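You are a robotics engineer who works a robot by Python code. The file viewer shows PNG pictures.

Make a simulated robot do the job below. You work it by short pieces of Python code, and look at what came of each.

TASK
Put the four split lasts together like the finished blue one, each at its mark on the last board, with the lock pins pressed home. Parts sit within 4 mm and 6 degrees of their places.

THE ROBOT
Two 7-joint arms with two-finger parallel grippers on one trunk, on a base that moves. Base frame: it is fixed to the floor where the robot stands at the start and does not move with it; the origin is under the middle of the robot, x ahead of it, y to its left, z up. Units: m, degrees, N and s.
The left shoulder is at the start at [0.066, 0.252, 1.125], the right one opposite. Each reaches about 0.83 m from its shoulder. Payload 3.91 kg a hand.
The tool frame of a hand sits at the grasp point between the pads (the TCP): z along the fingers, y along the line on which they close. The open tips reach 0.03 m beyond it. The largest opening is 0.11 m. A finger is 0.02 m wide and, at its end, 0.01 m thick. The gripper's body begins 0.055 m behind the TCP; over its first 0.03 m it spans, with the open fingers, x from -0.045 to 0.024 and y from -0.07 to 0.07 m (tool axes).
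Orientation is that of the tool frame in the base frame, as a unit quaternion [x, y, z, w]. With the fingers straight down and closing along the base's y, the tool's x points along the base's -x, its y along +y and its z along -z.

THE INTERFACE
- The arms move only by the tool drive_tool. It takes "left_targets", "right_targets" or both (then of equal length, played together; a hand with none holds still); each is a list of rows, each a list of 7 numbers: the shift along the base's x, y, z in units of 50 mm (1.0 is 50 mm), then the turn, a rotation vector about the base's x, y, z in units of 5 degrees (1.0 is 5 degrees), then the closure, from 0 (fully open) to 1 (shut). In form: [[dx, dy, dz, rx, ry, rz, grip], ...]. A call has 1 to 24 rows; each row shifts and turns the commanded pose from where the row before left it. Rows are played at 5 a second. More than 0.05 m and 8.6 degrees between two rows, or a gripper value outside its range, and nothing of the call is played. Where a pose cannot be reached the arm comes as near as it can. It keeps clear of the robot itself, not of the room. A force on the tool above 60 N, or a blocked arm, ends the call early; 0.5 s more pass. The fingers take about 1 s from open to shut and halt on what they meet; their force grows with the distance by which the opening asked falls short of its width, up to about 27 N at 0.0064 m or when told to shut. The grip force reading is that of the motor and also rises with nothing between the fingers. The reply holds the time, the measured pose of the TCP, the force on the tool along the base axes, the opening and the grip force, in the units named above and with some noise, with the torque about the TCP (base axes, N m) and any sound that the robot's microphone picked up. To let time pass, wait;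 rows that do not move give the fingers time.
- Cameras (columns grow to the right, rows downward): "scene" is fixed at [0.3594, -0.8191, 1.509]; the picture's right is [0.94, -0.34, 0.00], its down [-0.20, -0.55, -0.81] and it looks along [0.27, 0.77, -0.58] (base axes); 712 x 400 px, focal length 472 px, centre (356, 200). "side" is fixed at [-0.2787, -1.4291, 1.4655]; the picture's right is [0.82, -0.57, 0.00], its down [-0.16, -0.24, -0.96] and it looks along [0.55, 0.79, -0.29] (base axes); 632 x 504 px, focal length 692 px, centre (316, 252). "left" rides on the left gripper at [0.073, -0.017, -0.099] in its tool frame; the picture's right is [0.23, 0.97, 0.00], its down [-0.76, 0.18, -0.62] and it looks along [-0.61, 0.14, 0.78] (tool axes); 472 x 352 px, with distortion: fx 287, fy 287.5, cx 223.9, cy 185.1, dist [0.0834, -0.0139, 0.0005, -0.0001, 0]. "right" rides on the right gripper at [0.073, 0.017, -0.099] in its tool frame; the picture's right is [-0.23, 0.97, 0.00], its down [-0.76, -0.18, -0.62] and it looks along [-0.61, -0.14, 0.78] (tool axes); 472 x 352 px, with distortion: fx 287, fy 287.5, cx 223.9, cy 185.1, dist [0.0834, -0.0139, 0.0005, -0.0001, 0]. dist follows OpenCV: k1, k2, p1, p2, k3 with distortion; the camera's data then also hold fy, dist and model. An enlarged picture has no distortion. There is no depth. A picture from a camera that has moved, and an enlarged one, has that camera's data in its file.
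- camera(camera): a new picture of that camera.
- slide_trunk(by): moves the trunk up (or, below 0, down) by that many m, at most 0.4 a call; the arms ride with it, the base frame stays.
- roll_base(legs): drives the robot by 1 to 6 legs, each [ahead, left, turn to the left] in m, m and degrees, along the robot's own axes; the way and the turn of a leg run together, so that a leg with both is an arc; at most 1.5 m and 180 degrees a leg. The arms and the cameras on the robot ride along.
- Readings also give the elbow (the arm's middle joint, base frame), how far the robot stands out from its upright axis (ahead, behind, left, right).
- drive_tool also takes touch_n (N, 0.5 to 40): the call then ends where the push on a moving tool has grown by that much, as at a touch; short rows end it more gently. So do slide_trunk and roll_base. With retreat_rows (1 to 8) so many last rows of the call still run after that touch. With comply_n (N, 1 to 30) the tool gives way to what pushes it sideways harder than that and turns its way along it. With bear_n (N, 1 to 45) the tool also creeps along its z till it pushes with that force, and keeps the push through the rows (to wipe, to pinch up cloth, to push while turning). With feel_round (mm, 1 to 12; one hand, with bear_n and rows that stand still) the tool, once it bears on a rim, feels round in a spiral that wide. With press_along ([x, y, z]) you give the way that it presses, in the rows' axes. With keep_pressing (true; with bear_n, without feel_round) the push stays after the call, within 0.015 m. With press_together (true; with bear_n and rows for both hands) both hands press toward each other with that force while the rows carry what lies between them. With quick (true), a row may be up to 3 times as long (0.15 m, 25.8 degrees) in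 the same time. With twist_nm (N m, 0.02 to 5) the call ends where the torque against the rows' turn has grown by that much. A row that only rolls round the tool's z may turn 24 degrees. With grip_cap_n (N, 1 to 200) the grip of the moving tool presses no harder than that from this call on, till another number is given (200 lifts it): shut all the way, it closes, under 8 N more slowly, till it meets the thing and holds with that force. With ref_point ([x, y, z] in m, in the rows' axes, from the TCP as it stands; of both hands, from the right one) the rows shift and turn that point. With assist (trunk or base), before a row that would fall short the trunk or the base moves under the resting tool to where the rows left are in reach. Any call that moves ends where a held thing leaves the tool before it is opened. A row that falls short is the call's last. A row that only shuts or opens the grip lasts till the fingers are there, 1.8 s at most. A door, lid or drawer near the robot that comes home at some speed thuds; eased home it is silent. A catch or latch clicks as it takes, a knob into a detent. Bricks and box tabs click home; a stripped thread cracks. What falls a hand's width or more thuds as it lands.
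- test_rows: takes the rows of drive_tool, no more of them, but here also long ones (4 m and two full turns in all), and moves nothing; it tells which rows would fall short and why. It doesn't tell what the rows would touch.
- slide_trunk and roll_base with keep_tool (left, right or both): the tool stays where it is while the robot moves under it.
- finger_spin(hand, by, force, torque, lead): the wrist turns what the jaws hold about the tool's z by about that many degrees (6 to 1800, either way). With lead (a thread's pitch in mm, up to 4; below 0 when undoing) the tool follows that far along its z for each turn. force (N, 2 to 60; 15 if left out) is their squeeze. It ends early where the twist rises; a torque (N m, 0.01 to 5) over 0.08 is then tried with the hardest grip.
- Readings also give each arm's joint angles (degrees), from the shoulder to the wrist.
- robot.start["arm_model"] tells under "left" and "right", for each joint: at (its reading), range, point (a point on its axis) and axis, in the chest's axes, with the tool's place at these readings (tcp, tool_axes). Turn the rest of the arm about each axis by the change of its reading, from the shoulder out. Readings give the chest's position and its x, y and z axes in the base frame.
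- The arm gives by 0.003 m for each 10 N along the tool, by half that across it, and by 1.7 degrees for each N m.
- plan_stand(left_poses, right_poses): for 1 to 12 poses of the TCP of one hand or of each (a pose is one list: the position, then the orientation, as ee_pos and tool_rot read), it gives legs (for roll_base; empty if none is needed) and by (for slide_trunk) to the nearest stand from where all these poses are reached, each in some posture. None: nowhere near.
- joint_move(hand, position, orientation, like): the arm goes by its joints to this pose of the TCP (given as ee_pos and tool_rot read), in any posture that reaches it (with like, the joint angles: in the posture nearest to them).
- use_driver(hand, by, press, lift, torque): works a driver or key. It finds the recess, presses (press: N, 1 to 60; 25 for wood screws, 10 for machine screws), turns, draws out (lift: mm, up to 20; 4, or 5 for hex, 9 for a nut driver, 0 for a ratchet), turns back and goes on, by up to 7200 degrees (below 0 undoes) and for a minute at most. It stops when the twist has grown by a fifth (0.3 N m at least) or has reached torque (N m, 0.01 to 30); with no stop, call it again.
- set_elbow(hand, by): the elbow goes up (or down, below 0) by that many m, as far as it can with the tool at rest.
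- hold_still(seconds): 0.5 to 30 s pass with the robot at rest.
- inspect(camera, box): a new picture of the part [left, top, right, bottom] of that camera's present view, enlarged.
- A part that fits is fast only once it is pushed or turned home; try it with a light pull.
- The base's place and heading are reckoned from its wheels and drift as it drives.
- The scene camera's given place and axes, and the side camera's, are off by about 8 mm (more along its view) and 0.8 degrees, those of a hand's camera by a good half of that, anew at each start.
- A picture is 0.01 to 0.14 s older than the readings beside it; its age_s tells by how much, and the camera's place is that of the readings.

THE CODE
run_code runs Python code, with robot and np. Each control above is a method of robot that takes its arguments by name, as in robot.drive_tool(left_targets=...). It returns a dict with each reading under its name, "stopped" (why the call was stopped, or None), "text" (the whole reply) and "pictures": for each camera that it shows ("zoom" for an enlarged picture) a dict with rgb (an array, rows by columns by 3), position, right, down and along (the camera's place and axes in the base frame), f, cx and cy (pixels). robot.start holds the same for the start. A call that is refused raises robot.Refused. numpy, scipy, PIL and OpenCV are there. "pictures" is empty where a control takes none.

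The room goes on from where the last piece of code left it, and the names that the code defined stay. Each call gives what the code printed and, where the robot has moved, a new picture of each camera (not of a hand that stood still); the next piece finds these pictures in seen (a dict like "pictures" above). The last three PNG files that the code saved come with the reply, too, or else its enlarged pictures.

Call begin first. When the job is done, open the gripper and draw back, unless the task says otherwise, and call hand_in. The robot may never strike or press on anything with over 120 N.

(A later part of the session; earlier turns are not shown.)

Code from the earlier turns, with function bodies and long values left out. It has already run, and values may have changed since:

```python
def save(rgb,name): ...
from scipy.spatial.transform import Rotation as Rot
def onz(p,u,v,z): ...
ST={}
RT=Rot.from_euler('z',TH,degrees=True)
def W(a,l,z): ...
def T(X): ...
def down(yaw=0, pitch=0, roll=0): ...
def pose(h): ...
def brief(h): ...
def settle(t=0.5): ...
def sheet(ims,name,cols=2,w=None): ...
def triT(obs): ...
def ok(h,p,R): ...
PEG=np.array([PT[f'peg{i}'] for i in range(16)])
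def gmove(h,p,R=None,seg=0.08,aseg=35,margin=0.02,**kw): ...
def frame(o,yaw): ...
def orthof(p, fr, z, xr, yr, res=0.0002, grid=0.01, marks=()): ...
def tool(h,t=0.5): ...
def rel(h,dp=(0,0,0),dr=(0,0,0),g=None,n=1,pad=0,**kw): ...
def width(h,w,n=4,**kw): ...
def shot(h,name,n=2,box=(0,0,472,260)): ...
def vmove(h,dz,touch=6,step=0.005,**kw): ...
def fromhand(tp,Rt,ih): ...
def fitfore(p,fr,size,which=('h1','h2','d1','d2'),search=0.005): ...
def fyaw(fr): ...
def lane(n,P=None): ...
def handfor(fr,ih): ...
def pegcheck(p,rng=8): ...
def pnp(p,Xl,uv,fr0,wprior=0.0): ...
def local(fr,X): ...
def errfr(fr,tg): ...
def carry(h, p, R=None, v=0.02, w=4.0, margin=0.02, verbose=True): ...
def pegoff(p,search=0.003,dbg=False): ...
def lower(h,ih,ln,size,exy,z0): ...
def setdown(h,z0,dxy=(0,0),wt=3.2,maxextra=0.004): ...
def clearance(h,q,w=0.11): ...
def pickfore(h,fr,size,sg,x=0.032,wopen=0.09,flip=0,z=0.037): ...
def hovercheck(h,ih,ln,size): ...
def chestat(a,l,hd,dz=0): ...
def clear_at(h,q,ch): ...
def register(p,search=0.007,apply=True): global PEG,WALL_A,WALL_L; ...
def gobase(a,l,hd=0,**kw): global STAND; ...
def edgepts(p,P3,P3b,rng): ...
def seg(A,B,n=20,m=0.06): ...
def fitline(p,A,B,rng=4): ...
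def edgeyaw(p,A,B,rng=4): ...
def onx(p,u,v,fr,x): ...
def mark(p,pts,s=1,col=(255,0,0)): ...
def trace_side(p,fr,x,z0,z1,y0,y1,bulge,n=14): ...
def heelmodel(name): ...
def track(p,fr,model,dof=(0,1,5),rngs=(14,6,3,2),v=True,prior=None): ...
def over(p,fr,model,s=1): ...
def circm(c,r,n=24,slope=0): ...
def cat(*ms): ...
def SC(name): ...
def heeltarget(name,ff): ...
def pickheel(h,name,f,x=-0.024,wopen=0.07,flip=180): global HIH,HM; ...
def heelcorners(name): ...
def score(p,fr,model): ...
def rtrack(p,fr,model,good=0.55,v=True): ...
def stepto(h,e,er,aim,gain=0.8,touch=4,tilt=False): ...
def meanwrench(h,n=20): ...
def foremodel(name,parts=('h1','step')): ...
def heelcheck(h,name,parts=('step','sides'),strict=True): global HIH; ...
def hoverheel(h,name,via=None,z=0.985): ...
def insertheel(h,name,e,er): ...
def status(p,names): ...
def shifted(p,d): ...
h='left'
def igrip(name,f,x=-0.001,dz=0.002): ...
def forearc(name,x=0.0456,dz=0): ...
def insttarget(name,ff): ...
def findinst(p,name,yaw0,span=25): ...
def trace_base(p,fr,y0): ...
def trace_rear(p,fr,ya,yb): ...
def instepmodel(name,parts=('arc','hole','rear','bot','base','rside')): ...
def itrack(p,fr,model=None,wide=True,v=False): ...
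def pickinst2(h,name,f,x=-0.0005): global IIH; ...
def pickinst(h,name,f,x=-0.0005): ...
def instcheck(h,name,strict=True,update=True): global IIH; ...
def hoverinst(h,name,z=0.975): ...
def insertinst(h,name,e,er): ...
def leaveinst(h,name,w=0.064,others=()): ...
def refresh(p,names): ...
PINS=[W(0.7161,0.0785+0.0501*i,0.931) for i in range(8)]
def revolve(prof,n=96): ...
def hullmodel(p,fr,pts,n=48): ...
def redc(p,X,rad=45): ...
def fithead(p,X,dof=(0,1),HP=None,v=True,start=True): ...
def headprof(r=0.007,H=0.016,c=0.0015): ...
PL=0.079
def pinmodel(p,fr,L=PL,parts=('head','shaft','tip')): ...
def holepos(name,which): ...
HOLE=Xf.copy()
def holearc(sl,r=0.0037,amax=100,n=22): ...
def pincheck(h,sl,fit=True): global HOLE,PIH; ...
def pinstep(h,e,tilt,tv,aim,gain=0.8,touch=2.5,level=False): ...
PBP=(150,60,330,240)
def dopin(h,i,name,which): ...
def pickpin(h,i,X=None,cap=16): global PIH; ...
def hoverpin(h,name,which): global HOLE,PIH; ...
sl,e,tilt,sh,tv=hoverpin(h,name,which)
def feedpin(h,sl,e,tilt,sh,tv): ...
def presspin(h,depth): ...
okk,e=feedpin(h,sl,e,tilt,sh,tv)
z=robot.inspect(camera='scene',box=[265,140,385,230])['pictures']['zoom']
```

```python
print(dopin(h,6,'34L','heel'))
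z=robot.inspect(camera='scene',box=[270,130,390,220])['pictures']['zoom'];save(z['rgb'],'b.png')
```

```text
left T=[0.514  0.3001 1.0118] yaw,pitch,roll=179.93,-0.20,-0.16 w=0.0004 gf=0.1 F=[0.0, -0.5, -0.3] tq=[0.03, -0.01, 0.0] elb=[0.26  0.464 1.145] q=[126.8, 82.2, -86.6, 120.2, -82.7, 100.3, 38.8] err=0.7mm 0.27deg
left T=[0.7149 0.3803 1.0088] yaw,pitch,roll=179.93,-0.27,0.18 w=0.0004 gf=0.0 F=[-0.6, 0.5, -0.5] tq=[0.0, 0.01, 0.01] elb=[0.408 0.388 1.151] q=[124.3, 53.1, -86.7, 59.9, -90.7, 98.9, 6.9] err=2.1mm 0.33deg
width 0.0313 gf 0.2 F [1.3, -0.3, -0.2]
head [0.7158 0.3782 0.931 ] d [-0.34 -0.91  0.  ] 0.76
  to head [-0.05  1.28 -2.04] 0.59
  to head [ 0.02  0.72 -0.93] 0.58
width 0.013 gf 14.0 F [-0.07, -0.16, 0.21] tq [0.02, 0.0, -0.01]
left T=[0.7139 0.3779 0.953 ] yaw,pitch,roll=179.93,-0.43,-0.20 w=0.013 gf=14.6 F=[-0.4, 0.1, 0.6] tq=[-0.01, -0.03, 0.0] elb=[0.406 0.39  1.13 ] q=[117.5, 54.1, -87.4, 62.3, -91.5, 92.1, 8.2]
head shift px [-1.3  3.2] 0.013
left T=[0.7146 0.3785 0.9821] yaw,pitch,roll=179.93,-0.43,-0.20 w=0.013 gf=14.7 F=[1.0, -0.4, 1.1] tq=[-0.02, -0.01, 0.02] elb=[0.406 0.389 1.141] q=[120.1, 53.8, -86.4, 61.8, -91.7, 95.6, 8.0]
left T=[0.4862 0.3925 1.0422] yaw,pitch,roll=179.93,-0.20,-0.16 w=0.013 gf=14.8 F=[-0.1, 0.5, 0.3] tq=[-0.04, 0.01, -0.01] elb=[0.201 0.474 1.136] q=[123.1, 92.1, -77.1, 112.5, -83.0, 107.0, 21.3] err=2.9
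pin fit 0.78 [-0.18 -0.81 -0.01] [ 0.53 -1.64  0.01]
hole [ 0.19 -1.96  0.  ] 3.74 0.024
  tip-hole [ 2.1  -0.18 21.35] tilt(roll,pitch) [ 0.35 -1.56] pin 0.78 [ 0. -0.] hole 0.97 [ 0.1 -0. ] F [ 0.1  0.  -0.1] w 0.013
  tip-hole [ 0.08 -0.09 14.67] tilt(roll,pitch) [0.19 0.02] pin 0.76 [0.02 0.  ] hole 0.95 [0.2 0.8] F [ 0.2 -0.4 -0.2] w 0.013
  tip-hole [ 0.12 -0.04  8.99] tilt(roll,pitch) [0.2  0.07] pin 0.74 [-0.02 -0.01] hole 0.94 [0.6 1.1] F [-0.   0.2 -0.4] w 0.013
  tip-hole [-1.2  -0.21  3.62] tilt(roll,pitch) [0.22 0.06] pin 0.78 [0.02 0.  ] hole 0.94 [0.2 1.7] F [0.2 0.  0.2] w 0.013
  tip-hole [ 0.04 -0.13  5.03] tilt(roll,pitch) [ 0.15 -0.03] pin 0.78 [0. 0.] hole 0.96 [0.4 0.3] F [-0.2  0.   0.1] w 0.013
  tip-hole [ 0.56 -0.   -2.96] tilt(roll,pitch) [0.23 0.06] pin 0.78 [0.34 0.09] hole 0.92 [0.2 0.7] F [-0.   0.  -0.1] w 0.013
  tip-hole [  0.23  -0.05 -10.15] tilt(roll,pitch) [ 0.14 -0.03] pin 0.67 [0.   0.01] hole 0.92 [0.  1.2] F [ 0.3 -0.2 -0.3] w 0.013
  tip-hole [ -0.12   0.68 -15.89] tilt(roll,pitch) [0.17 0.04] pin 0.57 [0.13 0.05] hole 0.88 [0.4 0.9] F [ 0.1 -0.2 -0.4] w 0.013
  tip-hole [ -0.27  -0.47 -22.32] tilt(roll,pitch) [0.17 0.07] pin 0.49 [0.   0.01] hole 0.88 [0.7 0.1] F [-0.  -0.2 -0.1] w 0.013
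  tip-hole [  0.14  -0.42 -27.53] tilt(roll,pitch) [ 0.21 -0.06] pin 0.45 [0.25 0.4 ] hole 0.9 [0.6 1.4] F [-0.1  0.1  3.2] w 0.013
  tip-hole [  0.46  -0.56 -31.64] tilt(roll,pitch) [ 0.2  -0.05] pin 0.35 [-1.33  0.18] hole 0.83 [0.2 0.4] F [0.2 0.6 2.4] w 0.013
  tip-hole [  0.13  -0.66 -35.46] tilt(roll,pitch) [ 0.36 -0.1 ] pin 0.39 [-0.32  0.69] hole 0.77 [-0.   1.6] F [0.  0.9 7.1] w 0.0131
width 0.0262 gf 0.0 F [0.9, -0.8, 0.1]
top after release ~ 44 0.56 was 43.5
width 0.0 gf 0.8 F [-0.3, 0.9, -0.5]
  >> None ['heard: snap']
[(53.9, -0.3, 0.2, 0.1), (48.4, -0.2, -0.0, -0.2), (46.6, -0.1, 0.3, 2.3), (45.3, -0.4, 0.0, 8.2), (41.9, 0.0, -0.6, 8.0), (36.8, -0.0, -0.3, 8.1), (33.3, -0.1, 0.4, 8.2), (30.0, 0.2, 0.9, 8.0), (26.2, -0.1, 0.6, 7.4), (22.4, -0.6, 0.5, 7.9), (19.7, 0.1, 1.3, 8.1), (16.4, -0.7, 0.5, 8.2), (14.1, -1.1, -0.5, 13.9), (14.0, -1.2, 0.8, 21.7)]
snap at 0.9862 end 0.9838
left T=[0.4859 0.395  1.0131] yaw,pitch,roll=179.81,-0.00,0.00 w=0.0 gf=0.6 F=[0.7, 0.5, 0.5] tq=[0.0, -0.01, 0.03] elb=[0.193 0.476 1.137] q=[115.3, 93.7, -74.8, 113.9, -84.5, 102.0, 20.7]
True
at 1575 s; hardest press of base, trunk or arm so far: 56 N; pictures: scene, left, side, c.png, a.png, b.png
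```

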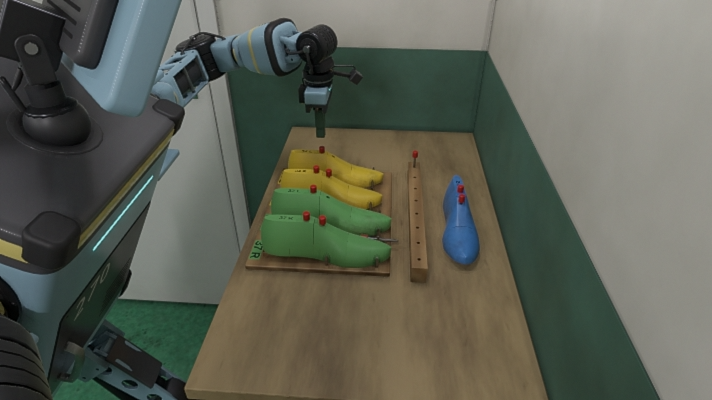

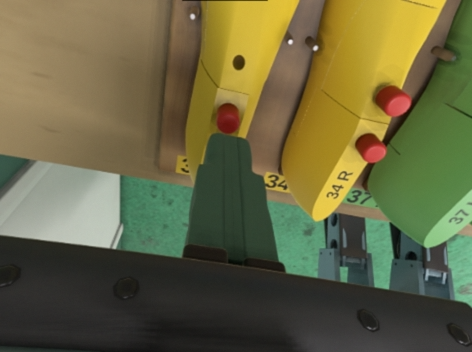

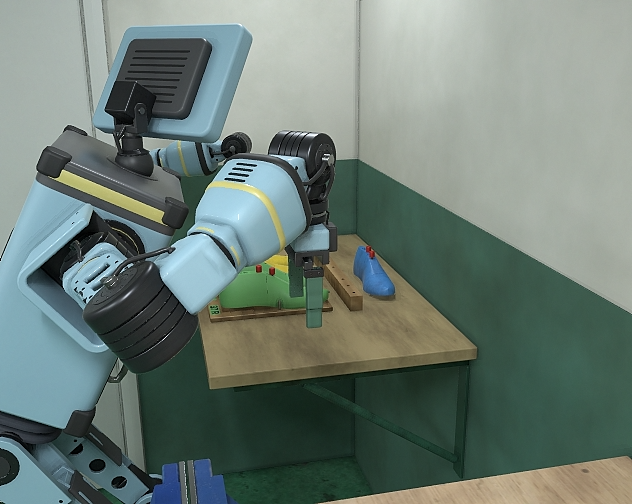

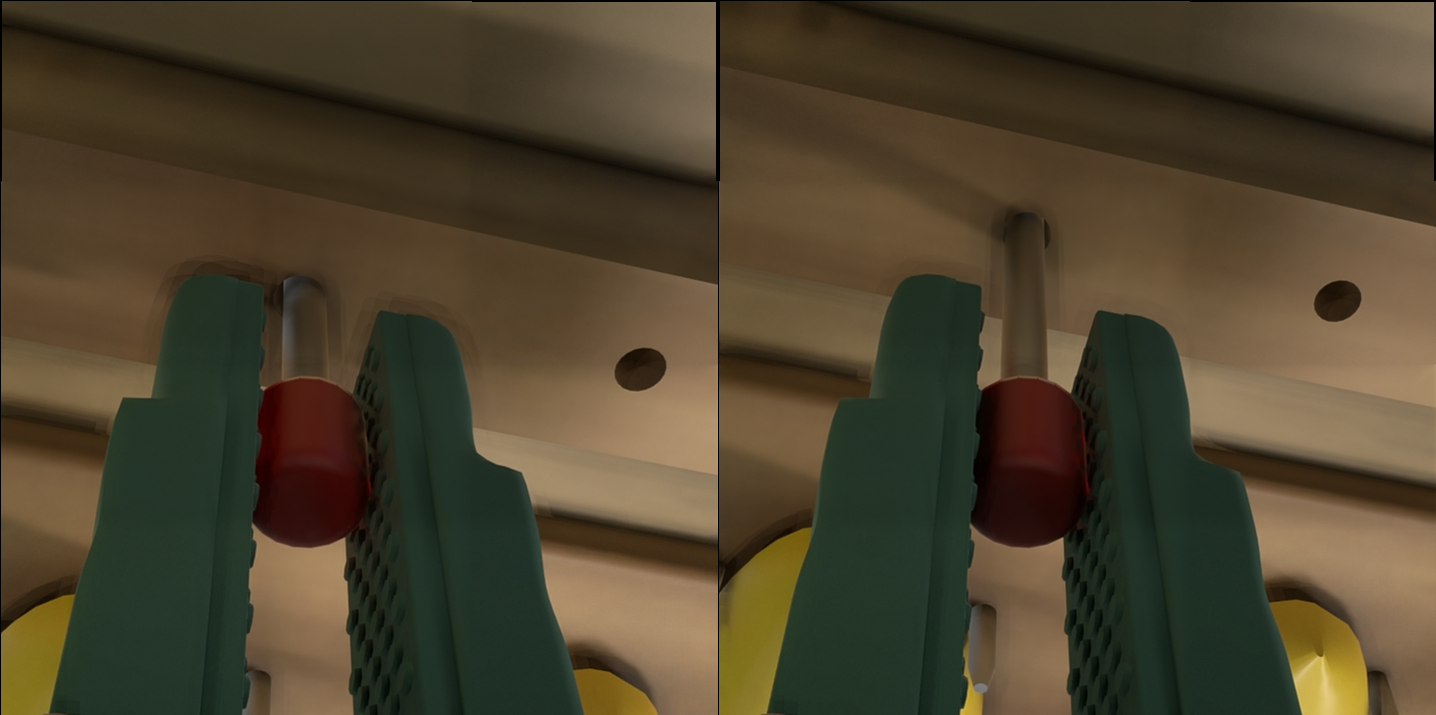

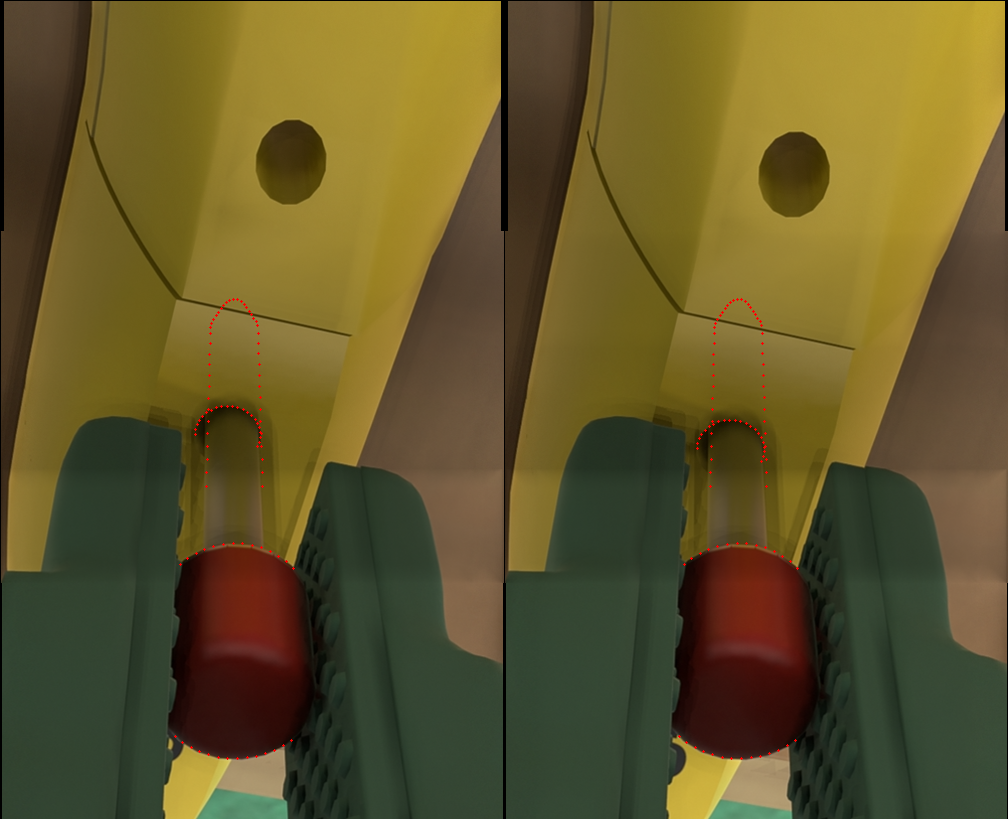

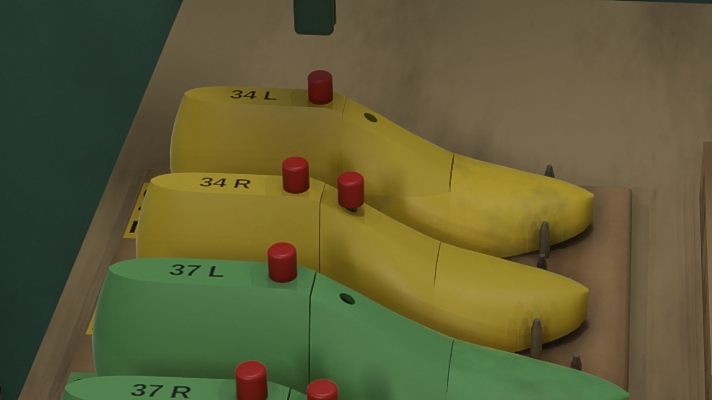

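```python
assert ok(h,PINS[7],down(180))
print(dopin(h,7,'34L','inst'))
z=robot.inspect(camera='scene',box=[270,130,390,220])['pictures']['zoom'];save(z['rgb'],'b.png')
```

```text
left T=[0.716  0.4316 1.0083] yaw,pitch,roll=179.81,-0.02,0.11 w=0.0 gf=0.3 F=[0.2, -0.7, 0.0] tq=[0.01, 0.05, 0.01] elb=[0.419 0.377 1.138] q=[119.4, 50.9, -75.3, 47.4, -100.0, 102.4, -4.5] err=2.9mm 0.22deg
width 0.0319 gf 0.0 F [-0.1, 0.2, 0.3]
head [0.7155 0.4287 0.931 ] d [-0.61 -0.48  0.  ] 0.8
  to head [-1.07  0.87 -1.51] 0.64
  to head [0.99 0.05 0.53] 0.63
  to head [-0.27  0.15  0.92] 0.65
width 0.0133 gf 13.8 F [0.07, 0.03, 0.17] tq [-0.01, 0.06, -0.03]
left T=[0.715  0.4279 0.9516] yaw,pitch,roll=179.81,-0.07,-0.25 w=0.0133 gf=14.0 F=[-0.6, 0.1, 0.1] tq=[-0.03, -0.03, 0.0] elb=[0.41  0.386 1.112] q=[112.6, 52.9, -74.9, 51.9, -99.4, 96.4, -2.0]
head shift px [-1.3  2.2] 0.0133
left T=[0.715  0.4284 0.9814] yaw,pitch,roll=179.81,-0.07,-0.25 w=0.0133 gf=14.1 F=[0.3, -0.4, 0.1] tq=[0.01, 0.03, -0.04] elb=[0.415 0.385 1.123] q=[115.7, 52.5, -74.5, 51.0, -100.0, 99.8, -2.5]
left T=[0.5153 0.3966 1.028 ] yaw,pitch,roll=-179.60,-0.04,0.22 w=0.0133 gf=14.2 F=[-0.1, 0.4, -0.2] tq=[-0.01, -0.01, 0.02] elb=[0.225 0.472 1.134] q=[112.4, 88.2, -68.6, 107.7, -85.0, 105.2, 20.6] err=1.4
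pin fit 0.82 [-0.16 -0.22 -0.  ] [ 0.43 -1.13  0.  ]
hole [ 0.81 -1.94 -0.46] 3.73 0.021
  tip-hole [ 2.36  2.69 20.98] tilt(roll,pitch) [ 0.02 -1.13] pin 0.81 [0. 0.] hole 0.9 [-1.4  0.5] F [-0.1  0.3 -0. ] w 0.0133
  tip-hole [-0.91  0.47 14.85] tilt(roll,pitch) [ 0.07 -0.36] pin 0.79 [0.07 0.02] hole 0.91 [-1.3  0.4] F [-0.2 -0.  -0.2] w 0.0133
  tip-hole [-0.   -0.22  8.47] tilt(roll,pitch) [ 0.05 -0.35] pin 0.79 [-0.06 -0.01] hole 0.87 [-1.8  0.6] F [ 0.2 -0.4 -0.3] w 0.0133
  tip-hole [0.2  0.62 5.97] tilt(roll,pitch) [ 0.01 -0.28] pin 0.8 [ 0.01 -0.  ] hole 0.89 [-0.9 -0. ] F [-0.2  0.  -0.3] w 0.0133
  tip-hole [-0.34  0.03 -3.01] tilt(roll,pitch) [ 0.03 -0.3 ] pin 0.79 [-0.   -0.01] hole 0.88 [-1.   0.7] F [-0.4 -0.1 -0.3] w 0.0133
  tip-hole [ -0.29  -0.72 -11.06] tilt(roll,pitch) [ 0.04 -0.26] pin 0.69 [-0.83 -0.17] hole 0.84 [-0.7  0.2] F [-0.1 -0.1 -0.4] w 0.0133
  tip-hole [  0.01   0.47 -17.32] tilt(roll,pitch) [ 0.05 -0.31] pin 0.58 [-0.13 -0.03] hole 0.87 [-0.7  0.3] F [-0.1 -0.2 -0.2] w 0.0133
  tip-hole [  0.19   0.36 -21.65] tilt(roll,pitch) [ 0.07 -0.42] pin 0.53 [0.7  0.27] hole 0.8 [-1.1  0.3] F [0.2 0.2 2.2] w 0.0133
  tip-hole [  0.01   0.38 -28.1 ] tilt(roll,pitch) [ 0.03 -0.43] pin 0.46 [0.02 0.1 ] hole 0.82 [-0.6  0.3] F [0.4 0.5 2.5] w 0.0133
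  tip-hole [  0.85   0.31 -30.02] tilt(roll,pitch) [ 0.19 -0.6 ] pin 0.42 [-0.2   0.43] hole 0.78 [-1.5  0.5] F [-0.2  0.3 10.7] w 0.0133
width 0.026 gf 0.0 F [0.4, -0.1, 0.6]
top after release ~ 50 0.4 was 49.0
width 0.0004 gf 0.1 F [0.1, -0.8, 0.4]
  >> None ['heard: snap']
[(51.8, 0.2, -0.4, -0.2), (50.9, -0.1, 0.1, 4.7), (49.1, 0.3, 0.2, 8.0), (45.8, 0.3, 0.6, 7.8), (41.9, -0.5, -0.1, 7.8), (39.4, 0.0, 0.4, 8.0), (35.1, 0.1, 1.2, 7.7), (31.8, 0.0, 0.7, 7.9), (27.1, 0.0, 0.6, 7.6), (24.1, -0.1, 0.8, 7.7), (21.4, -0.6, 0.2, 8.0), (21.1, 0.1, 1.6, 15.1), (21.0, 1.2, 1.9, 21.2)]
snap at 0.9795 end 0.9791
left T=[0.5152 0.3944 1.0041] yaw,pitch,roll=179.81,0.58,-0.00 w=0.0007 gf=0.0 F=[-0.6, -0.3, 0.6] tq=[-0.01, 0.0, -0.03] elb=[0.226 0.471 1.131] q=[106.5, 88.6, -66.6, 108.5, -86.0, 102.0, 20.2]
True
at 1652 s; hardest press of base, trunk or arm so far: 56 N; pictures: scene, left, side, c.png, a.png, b.png
```

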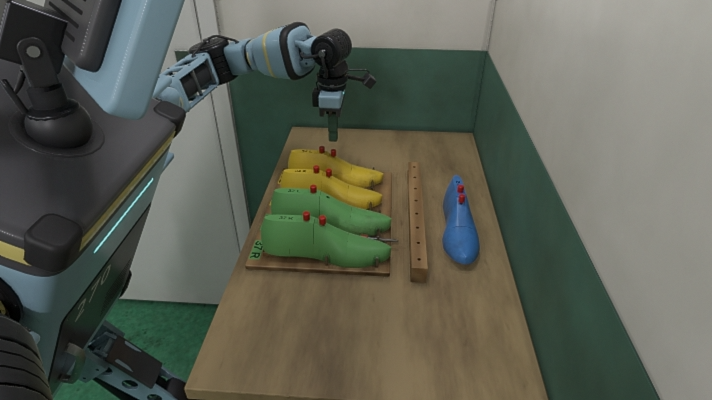

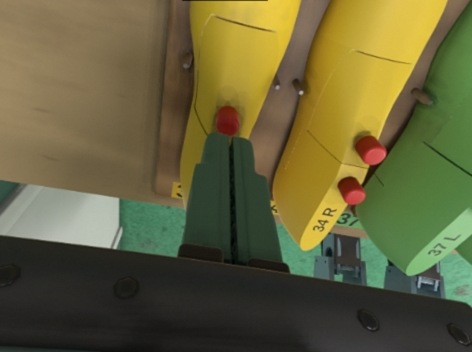

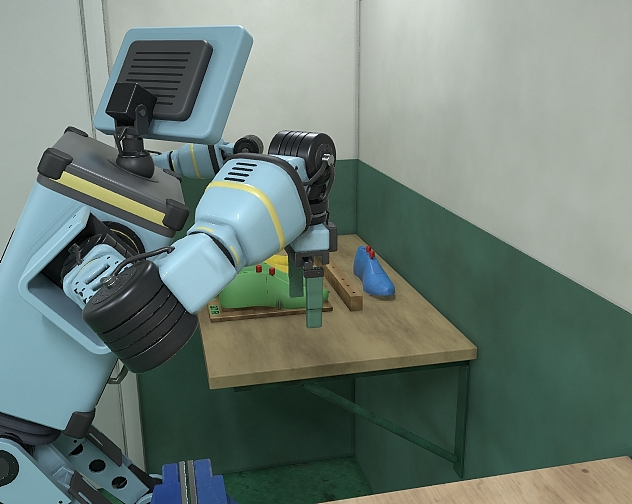

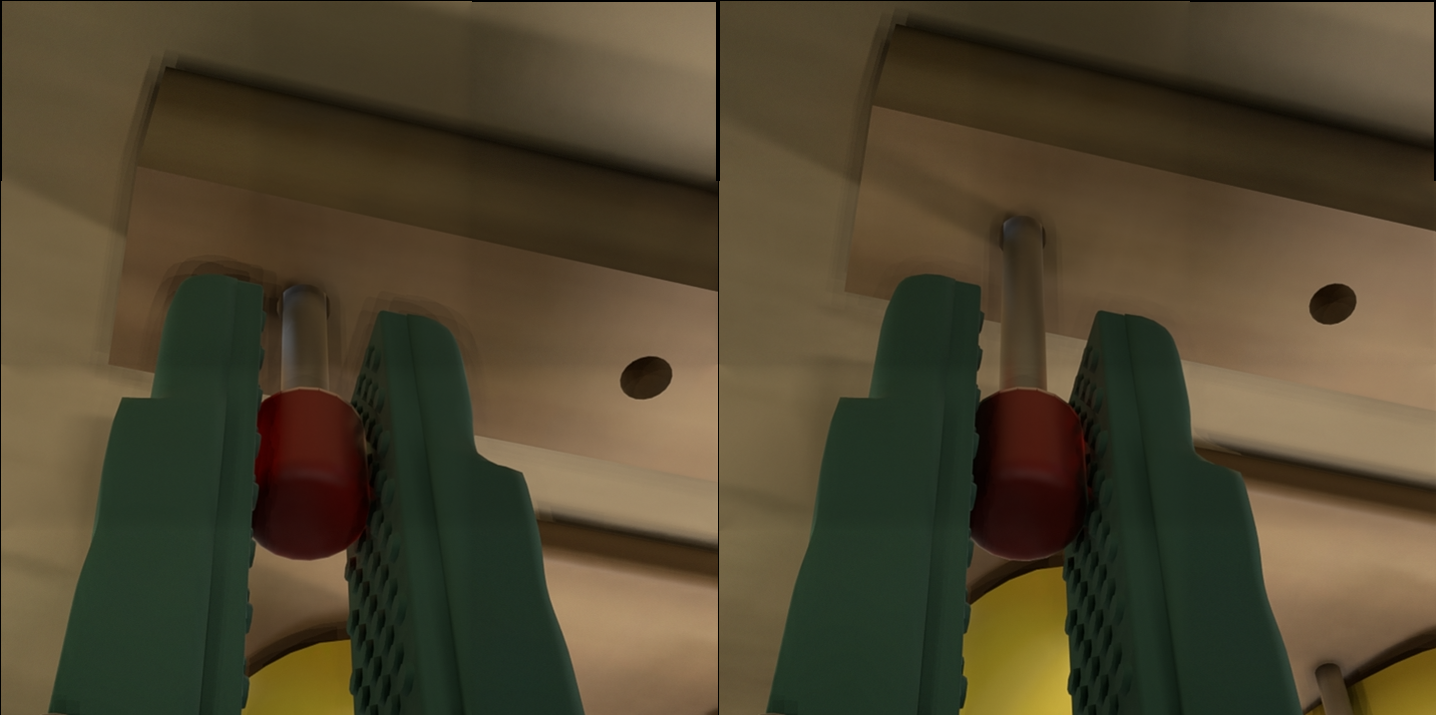

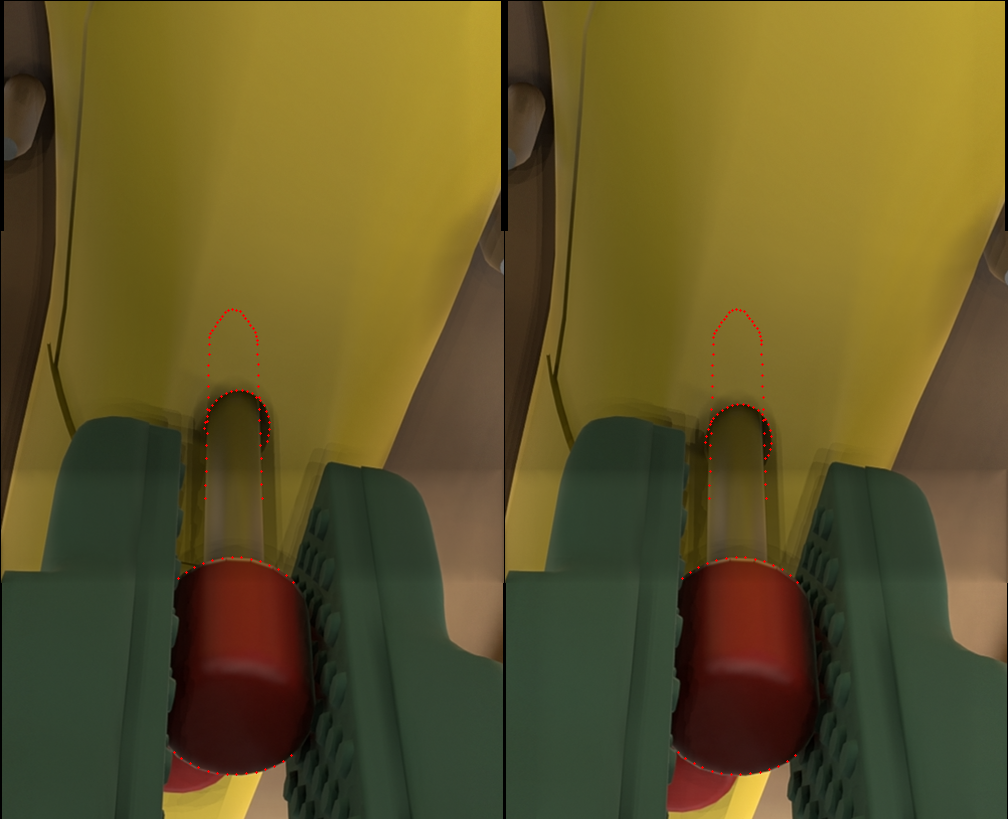

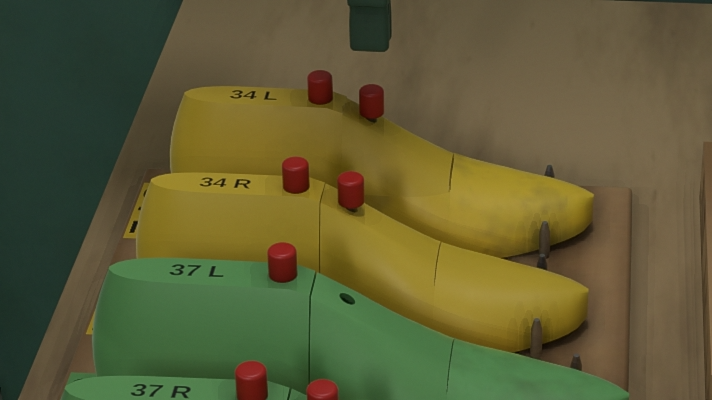

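```python
p,R=pose(h);gmove(h,np.r_[p[:2],1.015],down(180));gmove(h,W(0.66,0.25,1.0),down(180));width(h,0.07,grip_cap_n=200)
gmove(h,W(0.685,0.20,0.96),down(180),step=0.02);da=shot(h,'da',n=3,box=(130,30,420,250))
gmove(h,W(0.685,0.135,0.96),down(180),step=0.02);db=shot(h,'db',n=3,box=(60,10,350,230))
save(da['rgb'],'a.png');save(db['rgb'],'b.png')
```

```text
left T=[0.5149 0.3956 1.0146] yaw,pitch,roll=179.81,0.09,0.13 w=0.0007 gf=0.1 F=[0.3, 0.6, -0.1] tq=[0.0, -0.02, -0.01] elb=[0.225 0.471 1.131] q=[107.2, 88.5, -65.6, 108.5, -85.7, 103.2, 20.3] err=1.3mm 0.25deg
left T=[0.6591 0.2513 0.9998] yaw,pitch,roll=179.81,0.07,0.25 w=0.0007 gf=0.0 F=[0.9, 0.4, -0.2] tq=[-0.02, 0.0, -0.01] elb=[0.398 0.396 1.115] q=[111.8, 55.4, -70.4, 91.4, -92.9, 104.7, 35.0] err=1.6mm 0.32deg
width 0.0696 gf 0.2 F [0.8, 0.4, -0.1]
left T=[0.6835 0.1983 0.9589] yaw,pitch,roll=179.70,0.07,0.25 w=0.0696 gf=0.1 F=[-0.7, -0.2, -0.2] tq=[-0.03, 0.03, -0.02] elb=[0.428 0.368 1.096] q=[108.7, 47.8, -72.3, 88.1, -96.4, 100.6, 38.7] err=2.5mm 0.39deg
left T=[0.6853 0.1341 0.9629] yaw,pitch,roll=-179.60,-0.07,-0.25 w=0.0696 gf=0.0 F=[-0.1, -0.6, -0.3] tq=[-0.01, -0.04, 0.01] elb=[0.458 0.333 1.1  ] q=[109.4, 40.4, -73.9, 88.6, -96.7, 100.9, 47.1] err=3.1mm 0.47deg
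at 1661 s; hardest press of base, trunk or arm so far: 56 N; pictures: scene, left, side, a.png, b.png
```

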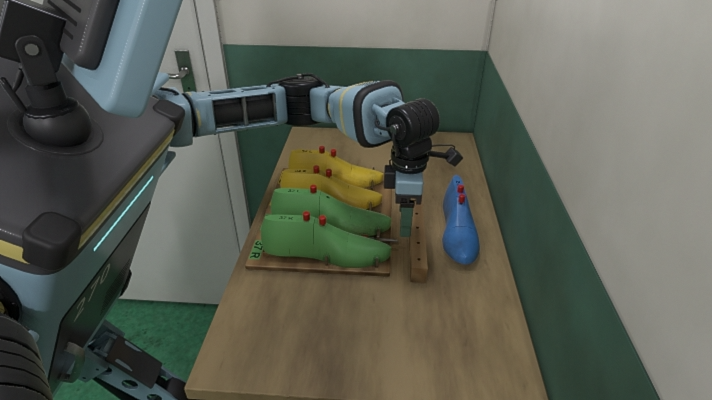

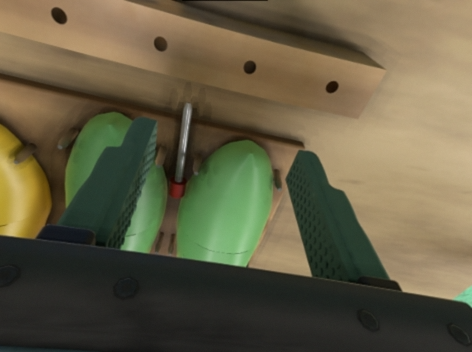

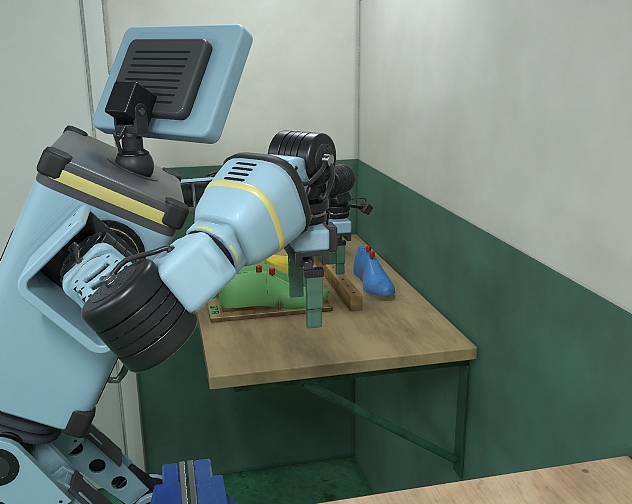

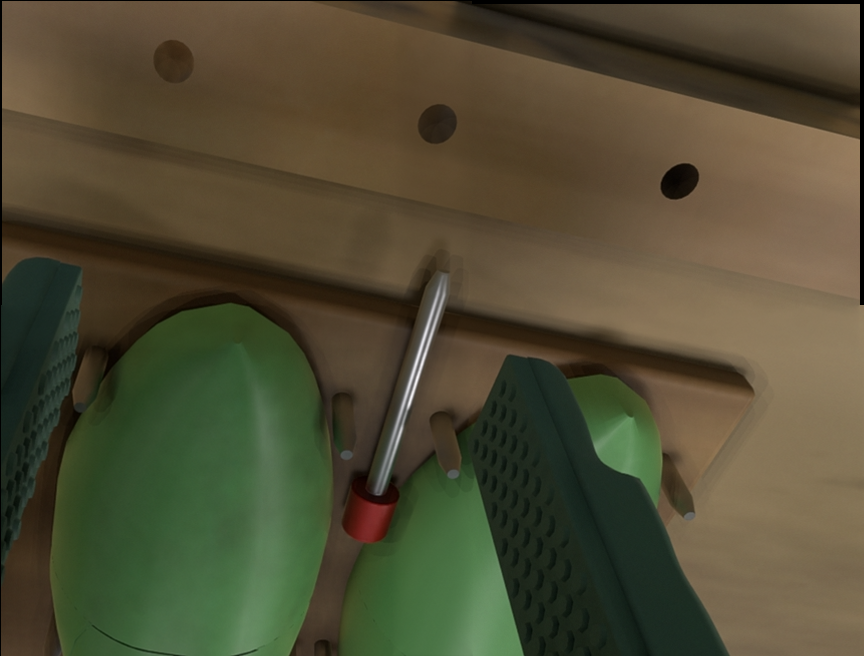

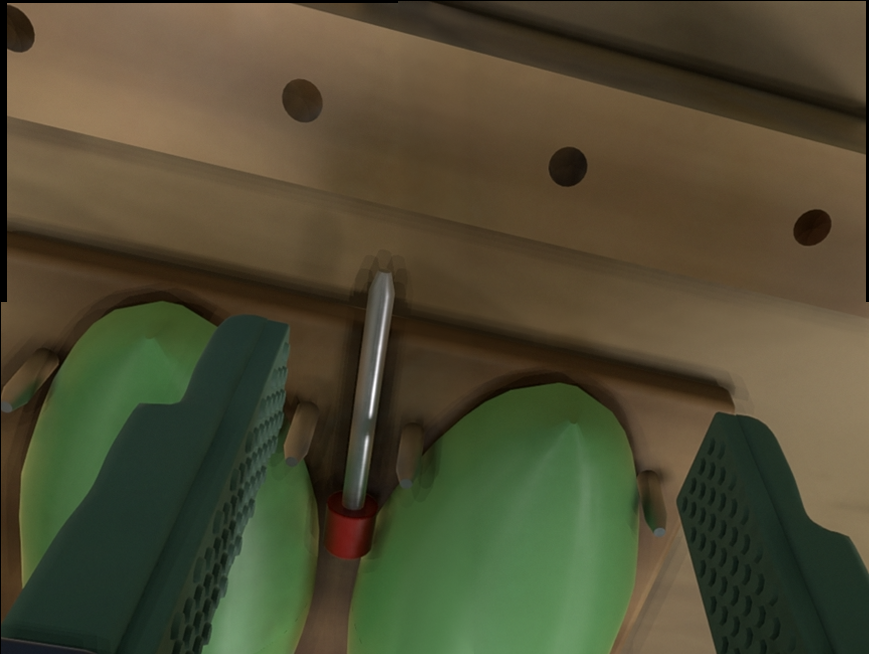

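```python
for nm,a,b in [('tip',(443,268),(384,269)),('neck',(376,490),(353,504)),('rack2',(437,123),(302,100)),('toeR',(630,414),(574,423)),('toeL',(238,343),(150,338))]:
    X,e=triT([(da,*a),(db,*b)]);print(nm,X.round(4),np.round(e,1))
for nm,q,uv,z in [('edge',db,(300,308),0.862),('edge',db,(500,356),0.862),('edge',da,(500,340),0.862),('racknear',db,(400,205),0.8895),('racknear',da,(450,200),0.8895)]: print(nm,T(onz(q,*uv,z)).round(4))
print(T(PEG[8:12]).round(4),pegoff(da),pegoff(db))
save(orthof(db,frame(W(0.6,0.16,0.862),0),0.008,(0.0,0.12),(-0.06,0.06),res=0.00015),'a.png')
```

```text
tip [0.6788 0.1599 0.8665] [0.2 0.2]
neck [0.6136 0.1576 0.8726] [0.1 0.1]
rack2 [0.7172 0.1782 0.891 ] [0.1 0.1]
toeR [0.6621 0.1107 0.8884] [0.4 0.4]
toeL [0.6625 0.2053 0.8906] [0.2 0.2]
edge [0.662  0.1784 0.862 ]
edge [0.6607 0.128  0.862 ]
edge [0.6611 0.1375 0.862 ]
racknear [0.7021 0.1581 0.8895]
racknear [0.7033 0.1704 0.8895]
[[0.6345 0.0801 0.8859]
 [0.6345 0.1461 0.886 ]
 [0.6346 0.174  0.8858]
 [0.6347 0.2399 0.8856]] {8: array([-0.42, -1.48]), 9: array([-0.43, -1.54]), 10: array([-0.65, -1.51]), 11: array([-0.86, -1.42])} {8: array([-0.91, -0.84]), 9: array([-0.88, -0.54]), 10: array([-1.1, -0.4])}
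at 1661 s; hardest press of base, trunk or arm so far: 56 N; pictures: a.png
```

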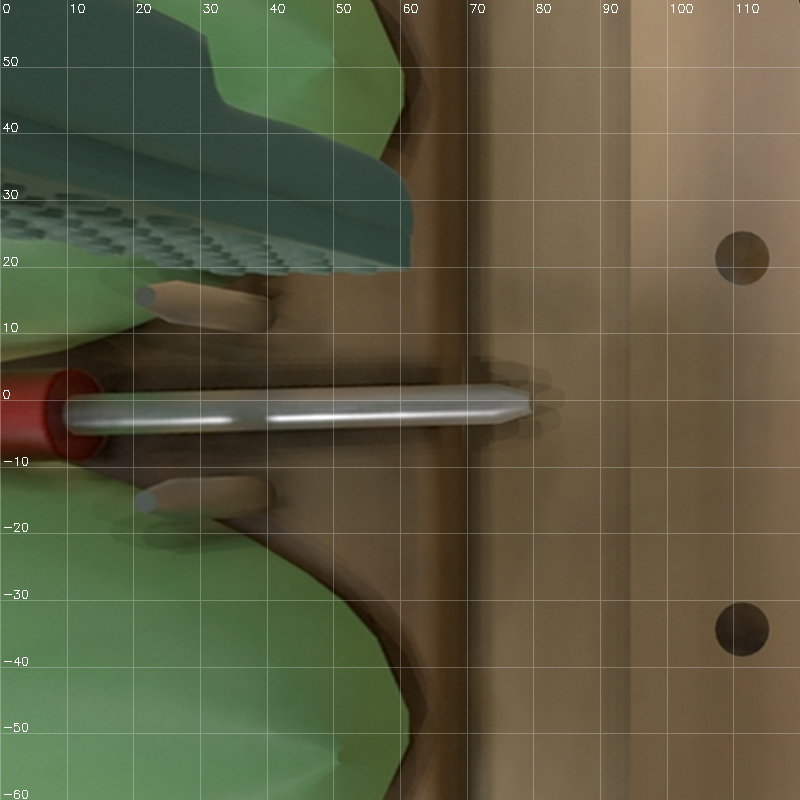

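```python
width(h,0.022,grip_cap_n=200)
Rg=down(182);gmove(h,W(0.675,0.1597,0.93),Rg,step=0.02)
def lyingmodel(p,fr,parts=('shaft','tip','head'),s0=0.02):
    # frame: origin on top of head, z from tip to head
    c=local(fr,p['position']);ph=np.arctan2(c[1],c[0]);rho=np.hypot(c[0],c[1]);ms=[]
    if 'shaft' in parts:
        for sg in(-1,1):
            a=ph+sg*np.arccos(0.003/rho);q=np.array([0.003*np.cos(a),0.003*np.sin(a),0]);ms.append(seg(q+[0,0,-s0],q+[0,0,-PL+0.007],20,0.0))
    if 'tip' in parts:
        P,Pb=hullmodel(p,fr,revolve([(0.003,-PL+0.012),(0.003,-PL+0.006),(0.0015,-PL)]),40);k=(P[:,2]<-PL+0.0055);ms.append((P[k],Pb[k]))
    if 'head' in parts:
        P,Pb=hullmodel(p,fr,revolve(headprof()),40);k=P[:,2]>-0.0145;ms.append((P[k],Pb[k]))
    return cat(*ms)
def pinframe(top,tip):
    z=(top-tip)/np.linalg.norm(top-tip);y=np.cross([0,0,1.],z);y/=np.linalg.norm(y);return top,Rot.from_matrix(np.stack([np.cross(y,z),y,z],1))
tip=W(0.6778,0.160,0.8640);neck=W(0.6148,0.1578,0.8688);u=(neck-tip)/np.linalg.norm(neck-tip);FL=pinframe(tip+u*PL,tip)
r=vmove(h,-0.03,touch=3)
p=shot(h,'t',n=4,box=(150,80,330,250));m=lyingmodel(p,FL,('shaft','tip'));g=track(p,FL,m,(1,2,3),rngs=(12,6,3,2));print(score(p,g,m),T(g[0]+g[1].apply([0,0,-PL])),T(p['tp']))
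edge=[W(0.662,l,0.862) for l in np.linspace(0.14,0.18,20)]
save(mark(p,np.vstack([g[0]+g[1].apply(m[0]),edge]),1.3),'a.png')
```

```text
width 0.0213 gf 0.0 F [0.2, 0.1, -0.3]
left T=[0.6767 0.1594 0.9269] yaw,pitch,roll=-177.98,0.06,-0.34 w=0.0213 gf=0.1 F=[0.6, 1.5, -0.9] tq=[-0.02, 0.0, 0.02] elb=[0.437 0.352 1.084] q=[105.6, 44.8, -74.4, 91.3, -98.5, 97.5, 46.8] err=3.6mm 0.34deg
left T=[0.6763 0.1586 0.901 ] yaw,pitch,roll=-177.98,0.06,-0.34 w=0.0213 gf=0.1 F=[-0.1, 0.4, -0.5] tq=[0.03, -0.01, 0.0] elb=[0.435 0.354 1.072] q=[103.0, 44.7, -75.3, 90.9, -100.4, 94.7, 46.4]
track (array([ 0.  ,  0.65, -0.34]), array([ 0.27,  0.  , -0.  ])) n 57 / 57 med 0.12 90% 1.33
0.8201483211814118 [0.6782 0.159  0.864 ] [0.677  0.1592 0.9004]
at 1665 s; hardest press of base, trunk or arm so far: 56 N; pictures: scene, left, side, a.png
```

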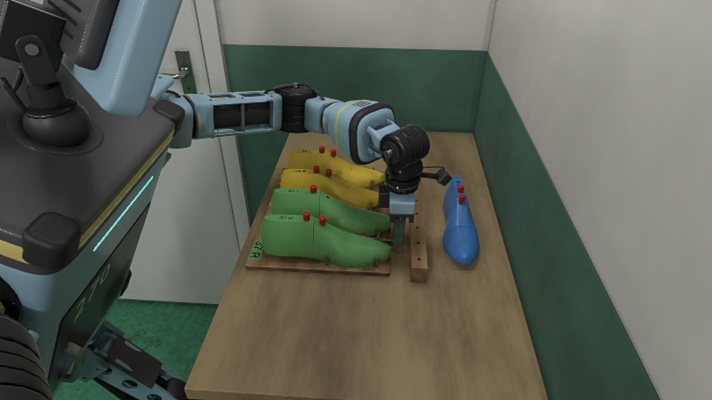

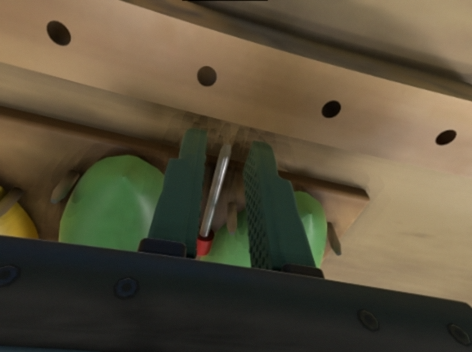

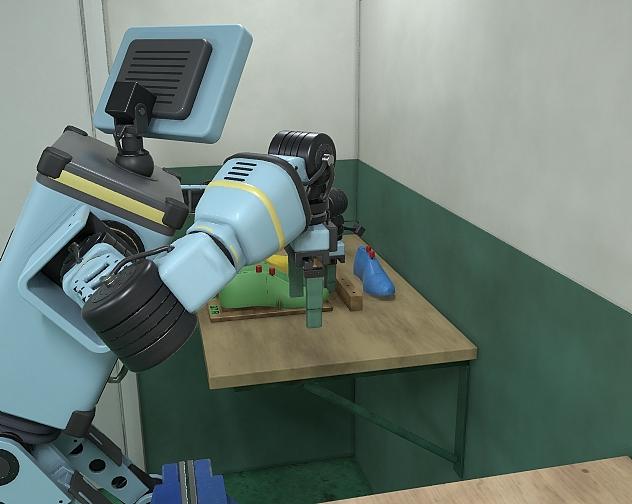

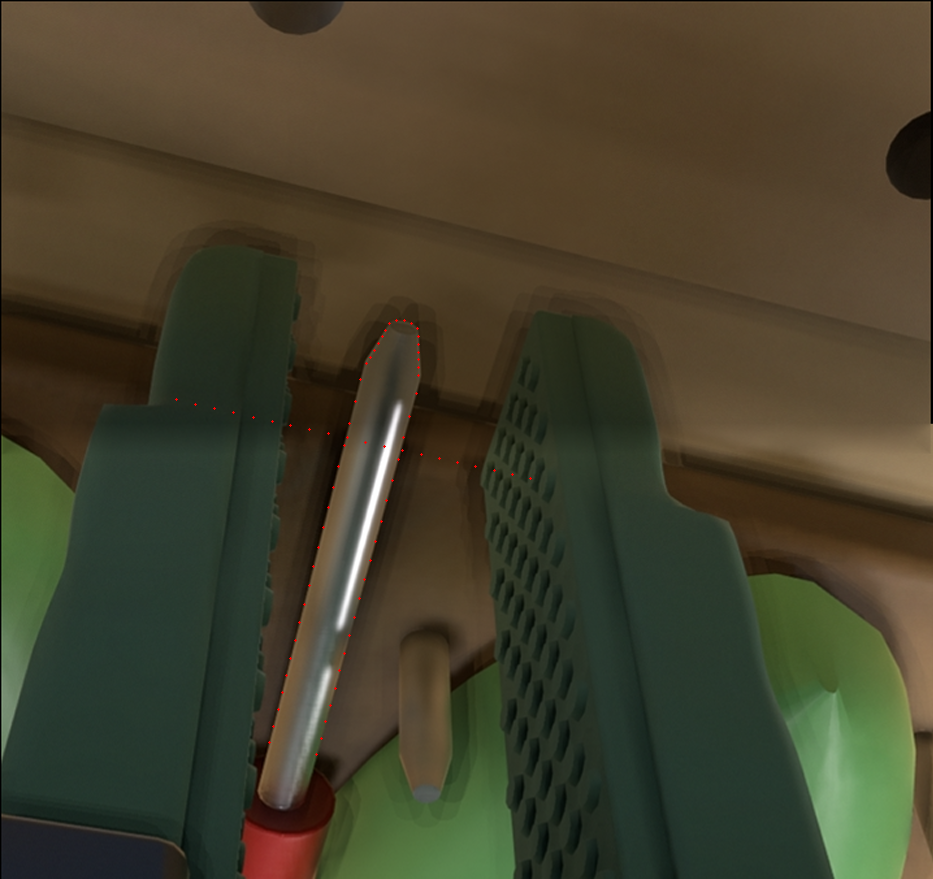

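```python
FL=g
r=rel(h,W(0,0,0.888-p['tp'][2]),n=8,touch_n=2.5);assert not r['stopped']
r=rel(h,W(-0.007,0,0),n=12,touch_n=2);print(T(pose(h)[0]))
if r['stopped']: rel(h,W(0.0004,0,0),n=1)
p=shot(h,'t',n=4,box=(150,80,330,250));m=lyingmodel(p,FL,('shaft','tip'));g=track(p,FL,m,(1,2,3),rngs=(12,6,3,2));tipx=g[0]+g[1].apply([0,0,-PL]);print(score(p,g,m),T(tipx),T(p['tp']),ST[h+'_mean force'])
dy=T(tipx-p['tp'])[1]
if abs(dy)>0.0007: rel(h,W(0,dy*0.8,0),n=2,touch_n=2)
rel(h,g=1.0,n=1,pad=6,grip_cap_n=7);print(brief(h))
p1=shot(h,'g1',n=4,box=(150,80,330,250))
r=rel(h,(0,0,0.005),n=5,touch_n=3)
p2=shot(h,'g2',n=4,box=(150,80,330,250));print(brief(h))
sheet([p,p1,p2],'a.png',cols=3,w=600)
z=robot.inspect(camera='scene',box=[350,210,430,270])['pictures']['zoom'];save(z['rgb'],'b.png')
```

```text
>> stopped in row 11 (left hand): the force on the tool changed by as much as was asked; the commanded pose now lies on the row's line, as far along as the tool got ["stopped in row 11 (left hand): the force on the tool changed by as much as was asked; the commanded pose now lies on the row's line, as far along as the tool got"]
[0.6717 0.1601 0.8867]
track (array([-0.  , -1.05,  0.39]), array([-0.05,  0.  , -0.  ])) n 57 / 57 med 0.15 90% 1.38
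0.8094328177368939 [0.6778 0.1601 0.864 ] [0.6719 0.1602 0.8866] [0.17, -0.09, 0.17]
left T=[0.6717 0.1601 0.8867] yaw,pitch,roll=-177.98,0.06,-0.34 w=0.0053 gf=8.7 F=[0.0, -0.3, 0.1] tq=[0.02, -0.01, 0.0] elb=[0.434 0.351 1.066] q=[101.5, 45.2, -75.7, 91.8, -101.3, 93.3, 46.9]
left T=[0.6716 0.1599 0.8918] yaw,pitch,roll=-177.98,0.06,-0.34 w=0.0053 gf=8.6 F=[0.7, 0.1, -0.5] tq=[-0.01, -0.06, -0.02] elb=[0.434 0.354 1.065] q=[101.9, 45.2, -75.5, 91.8, -101.0, 93.9, 46.9]
at 1676 s; hardest press of base, trunk or arm so far: 56 N; pictures: scene, left, side, a.png, b.png
```

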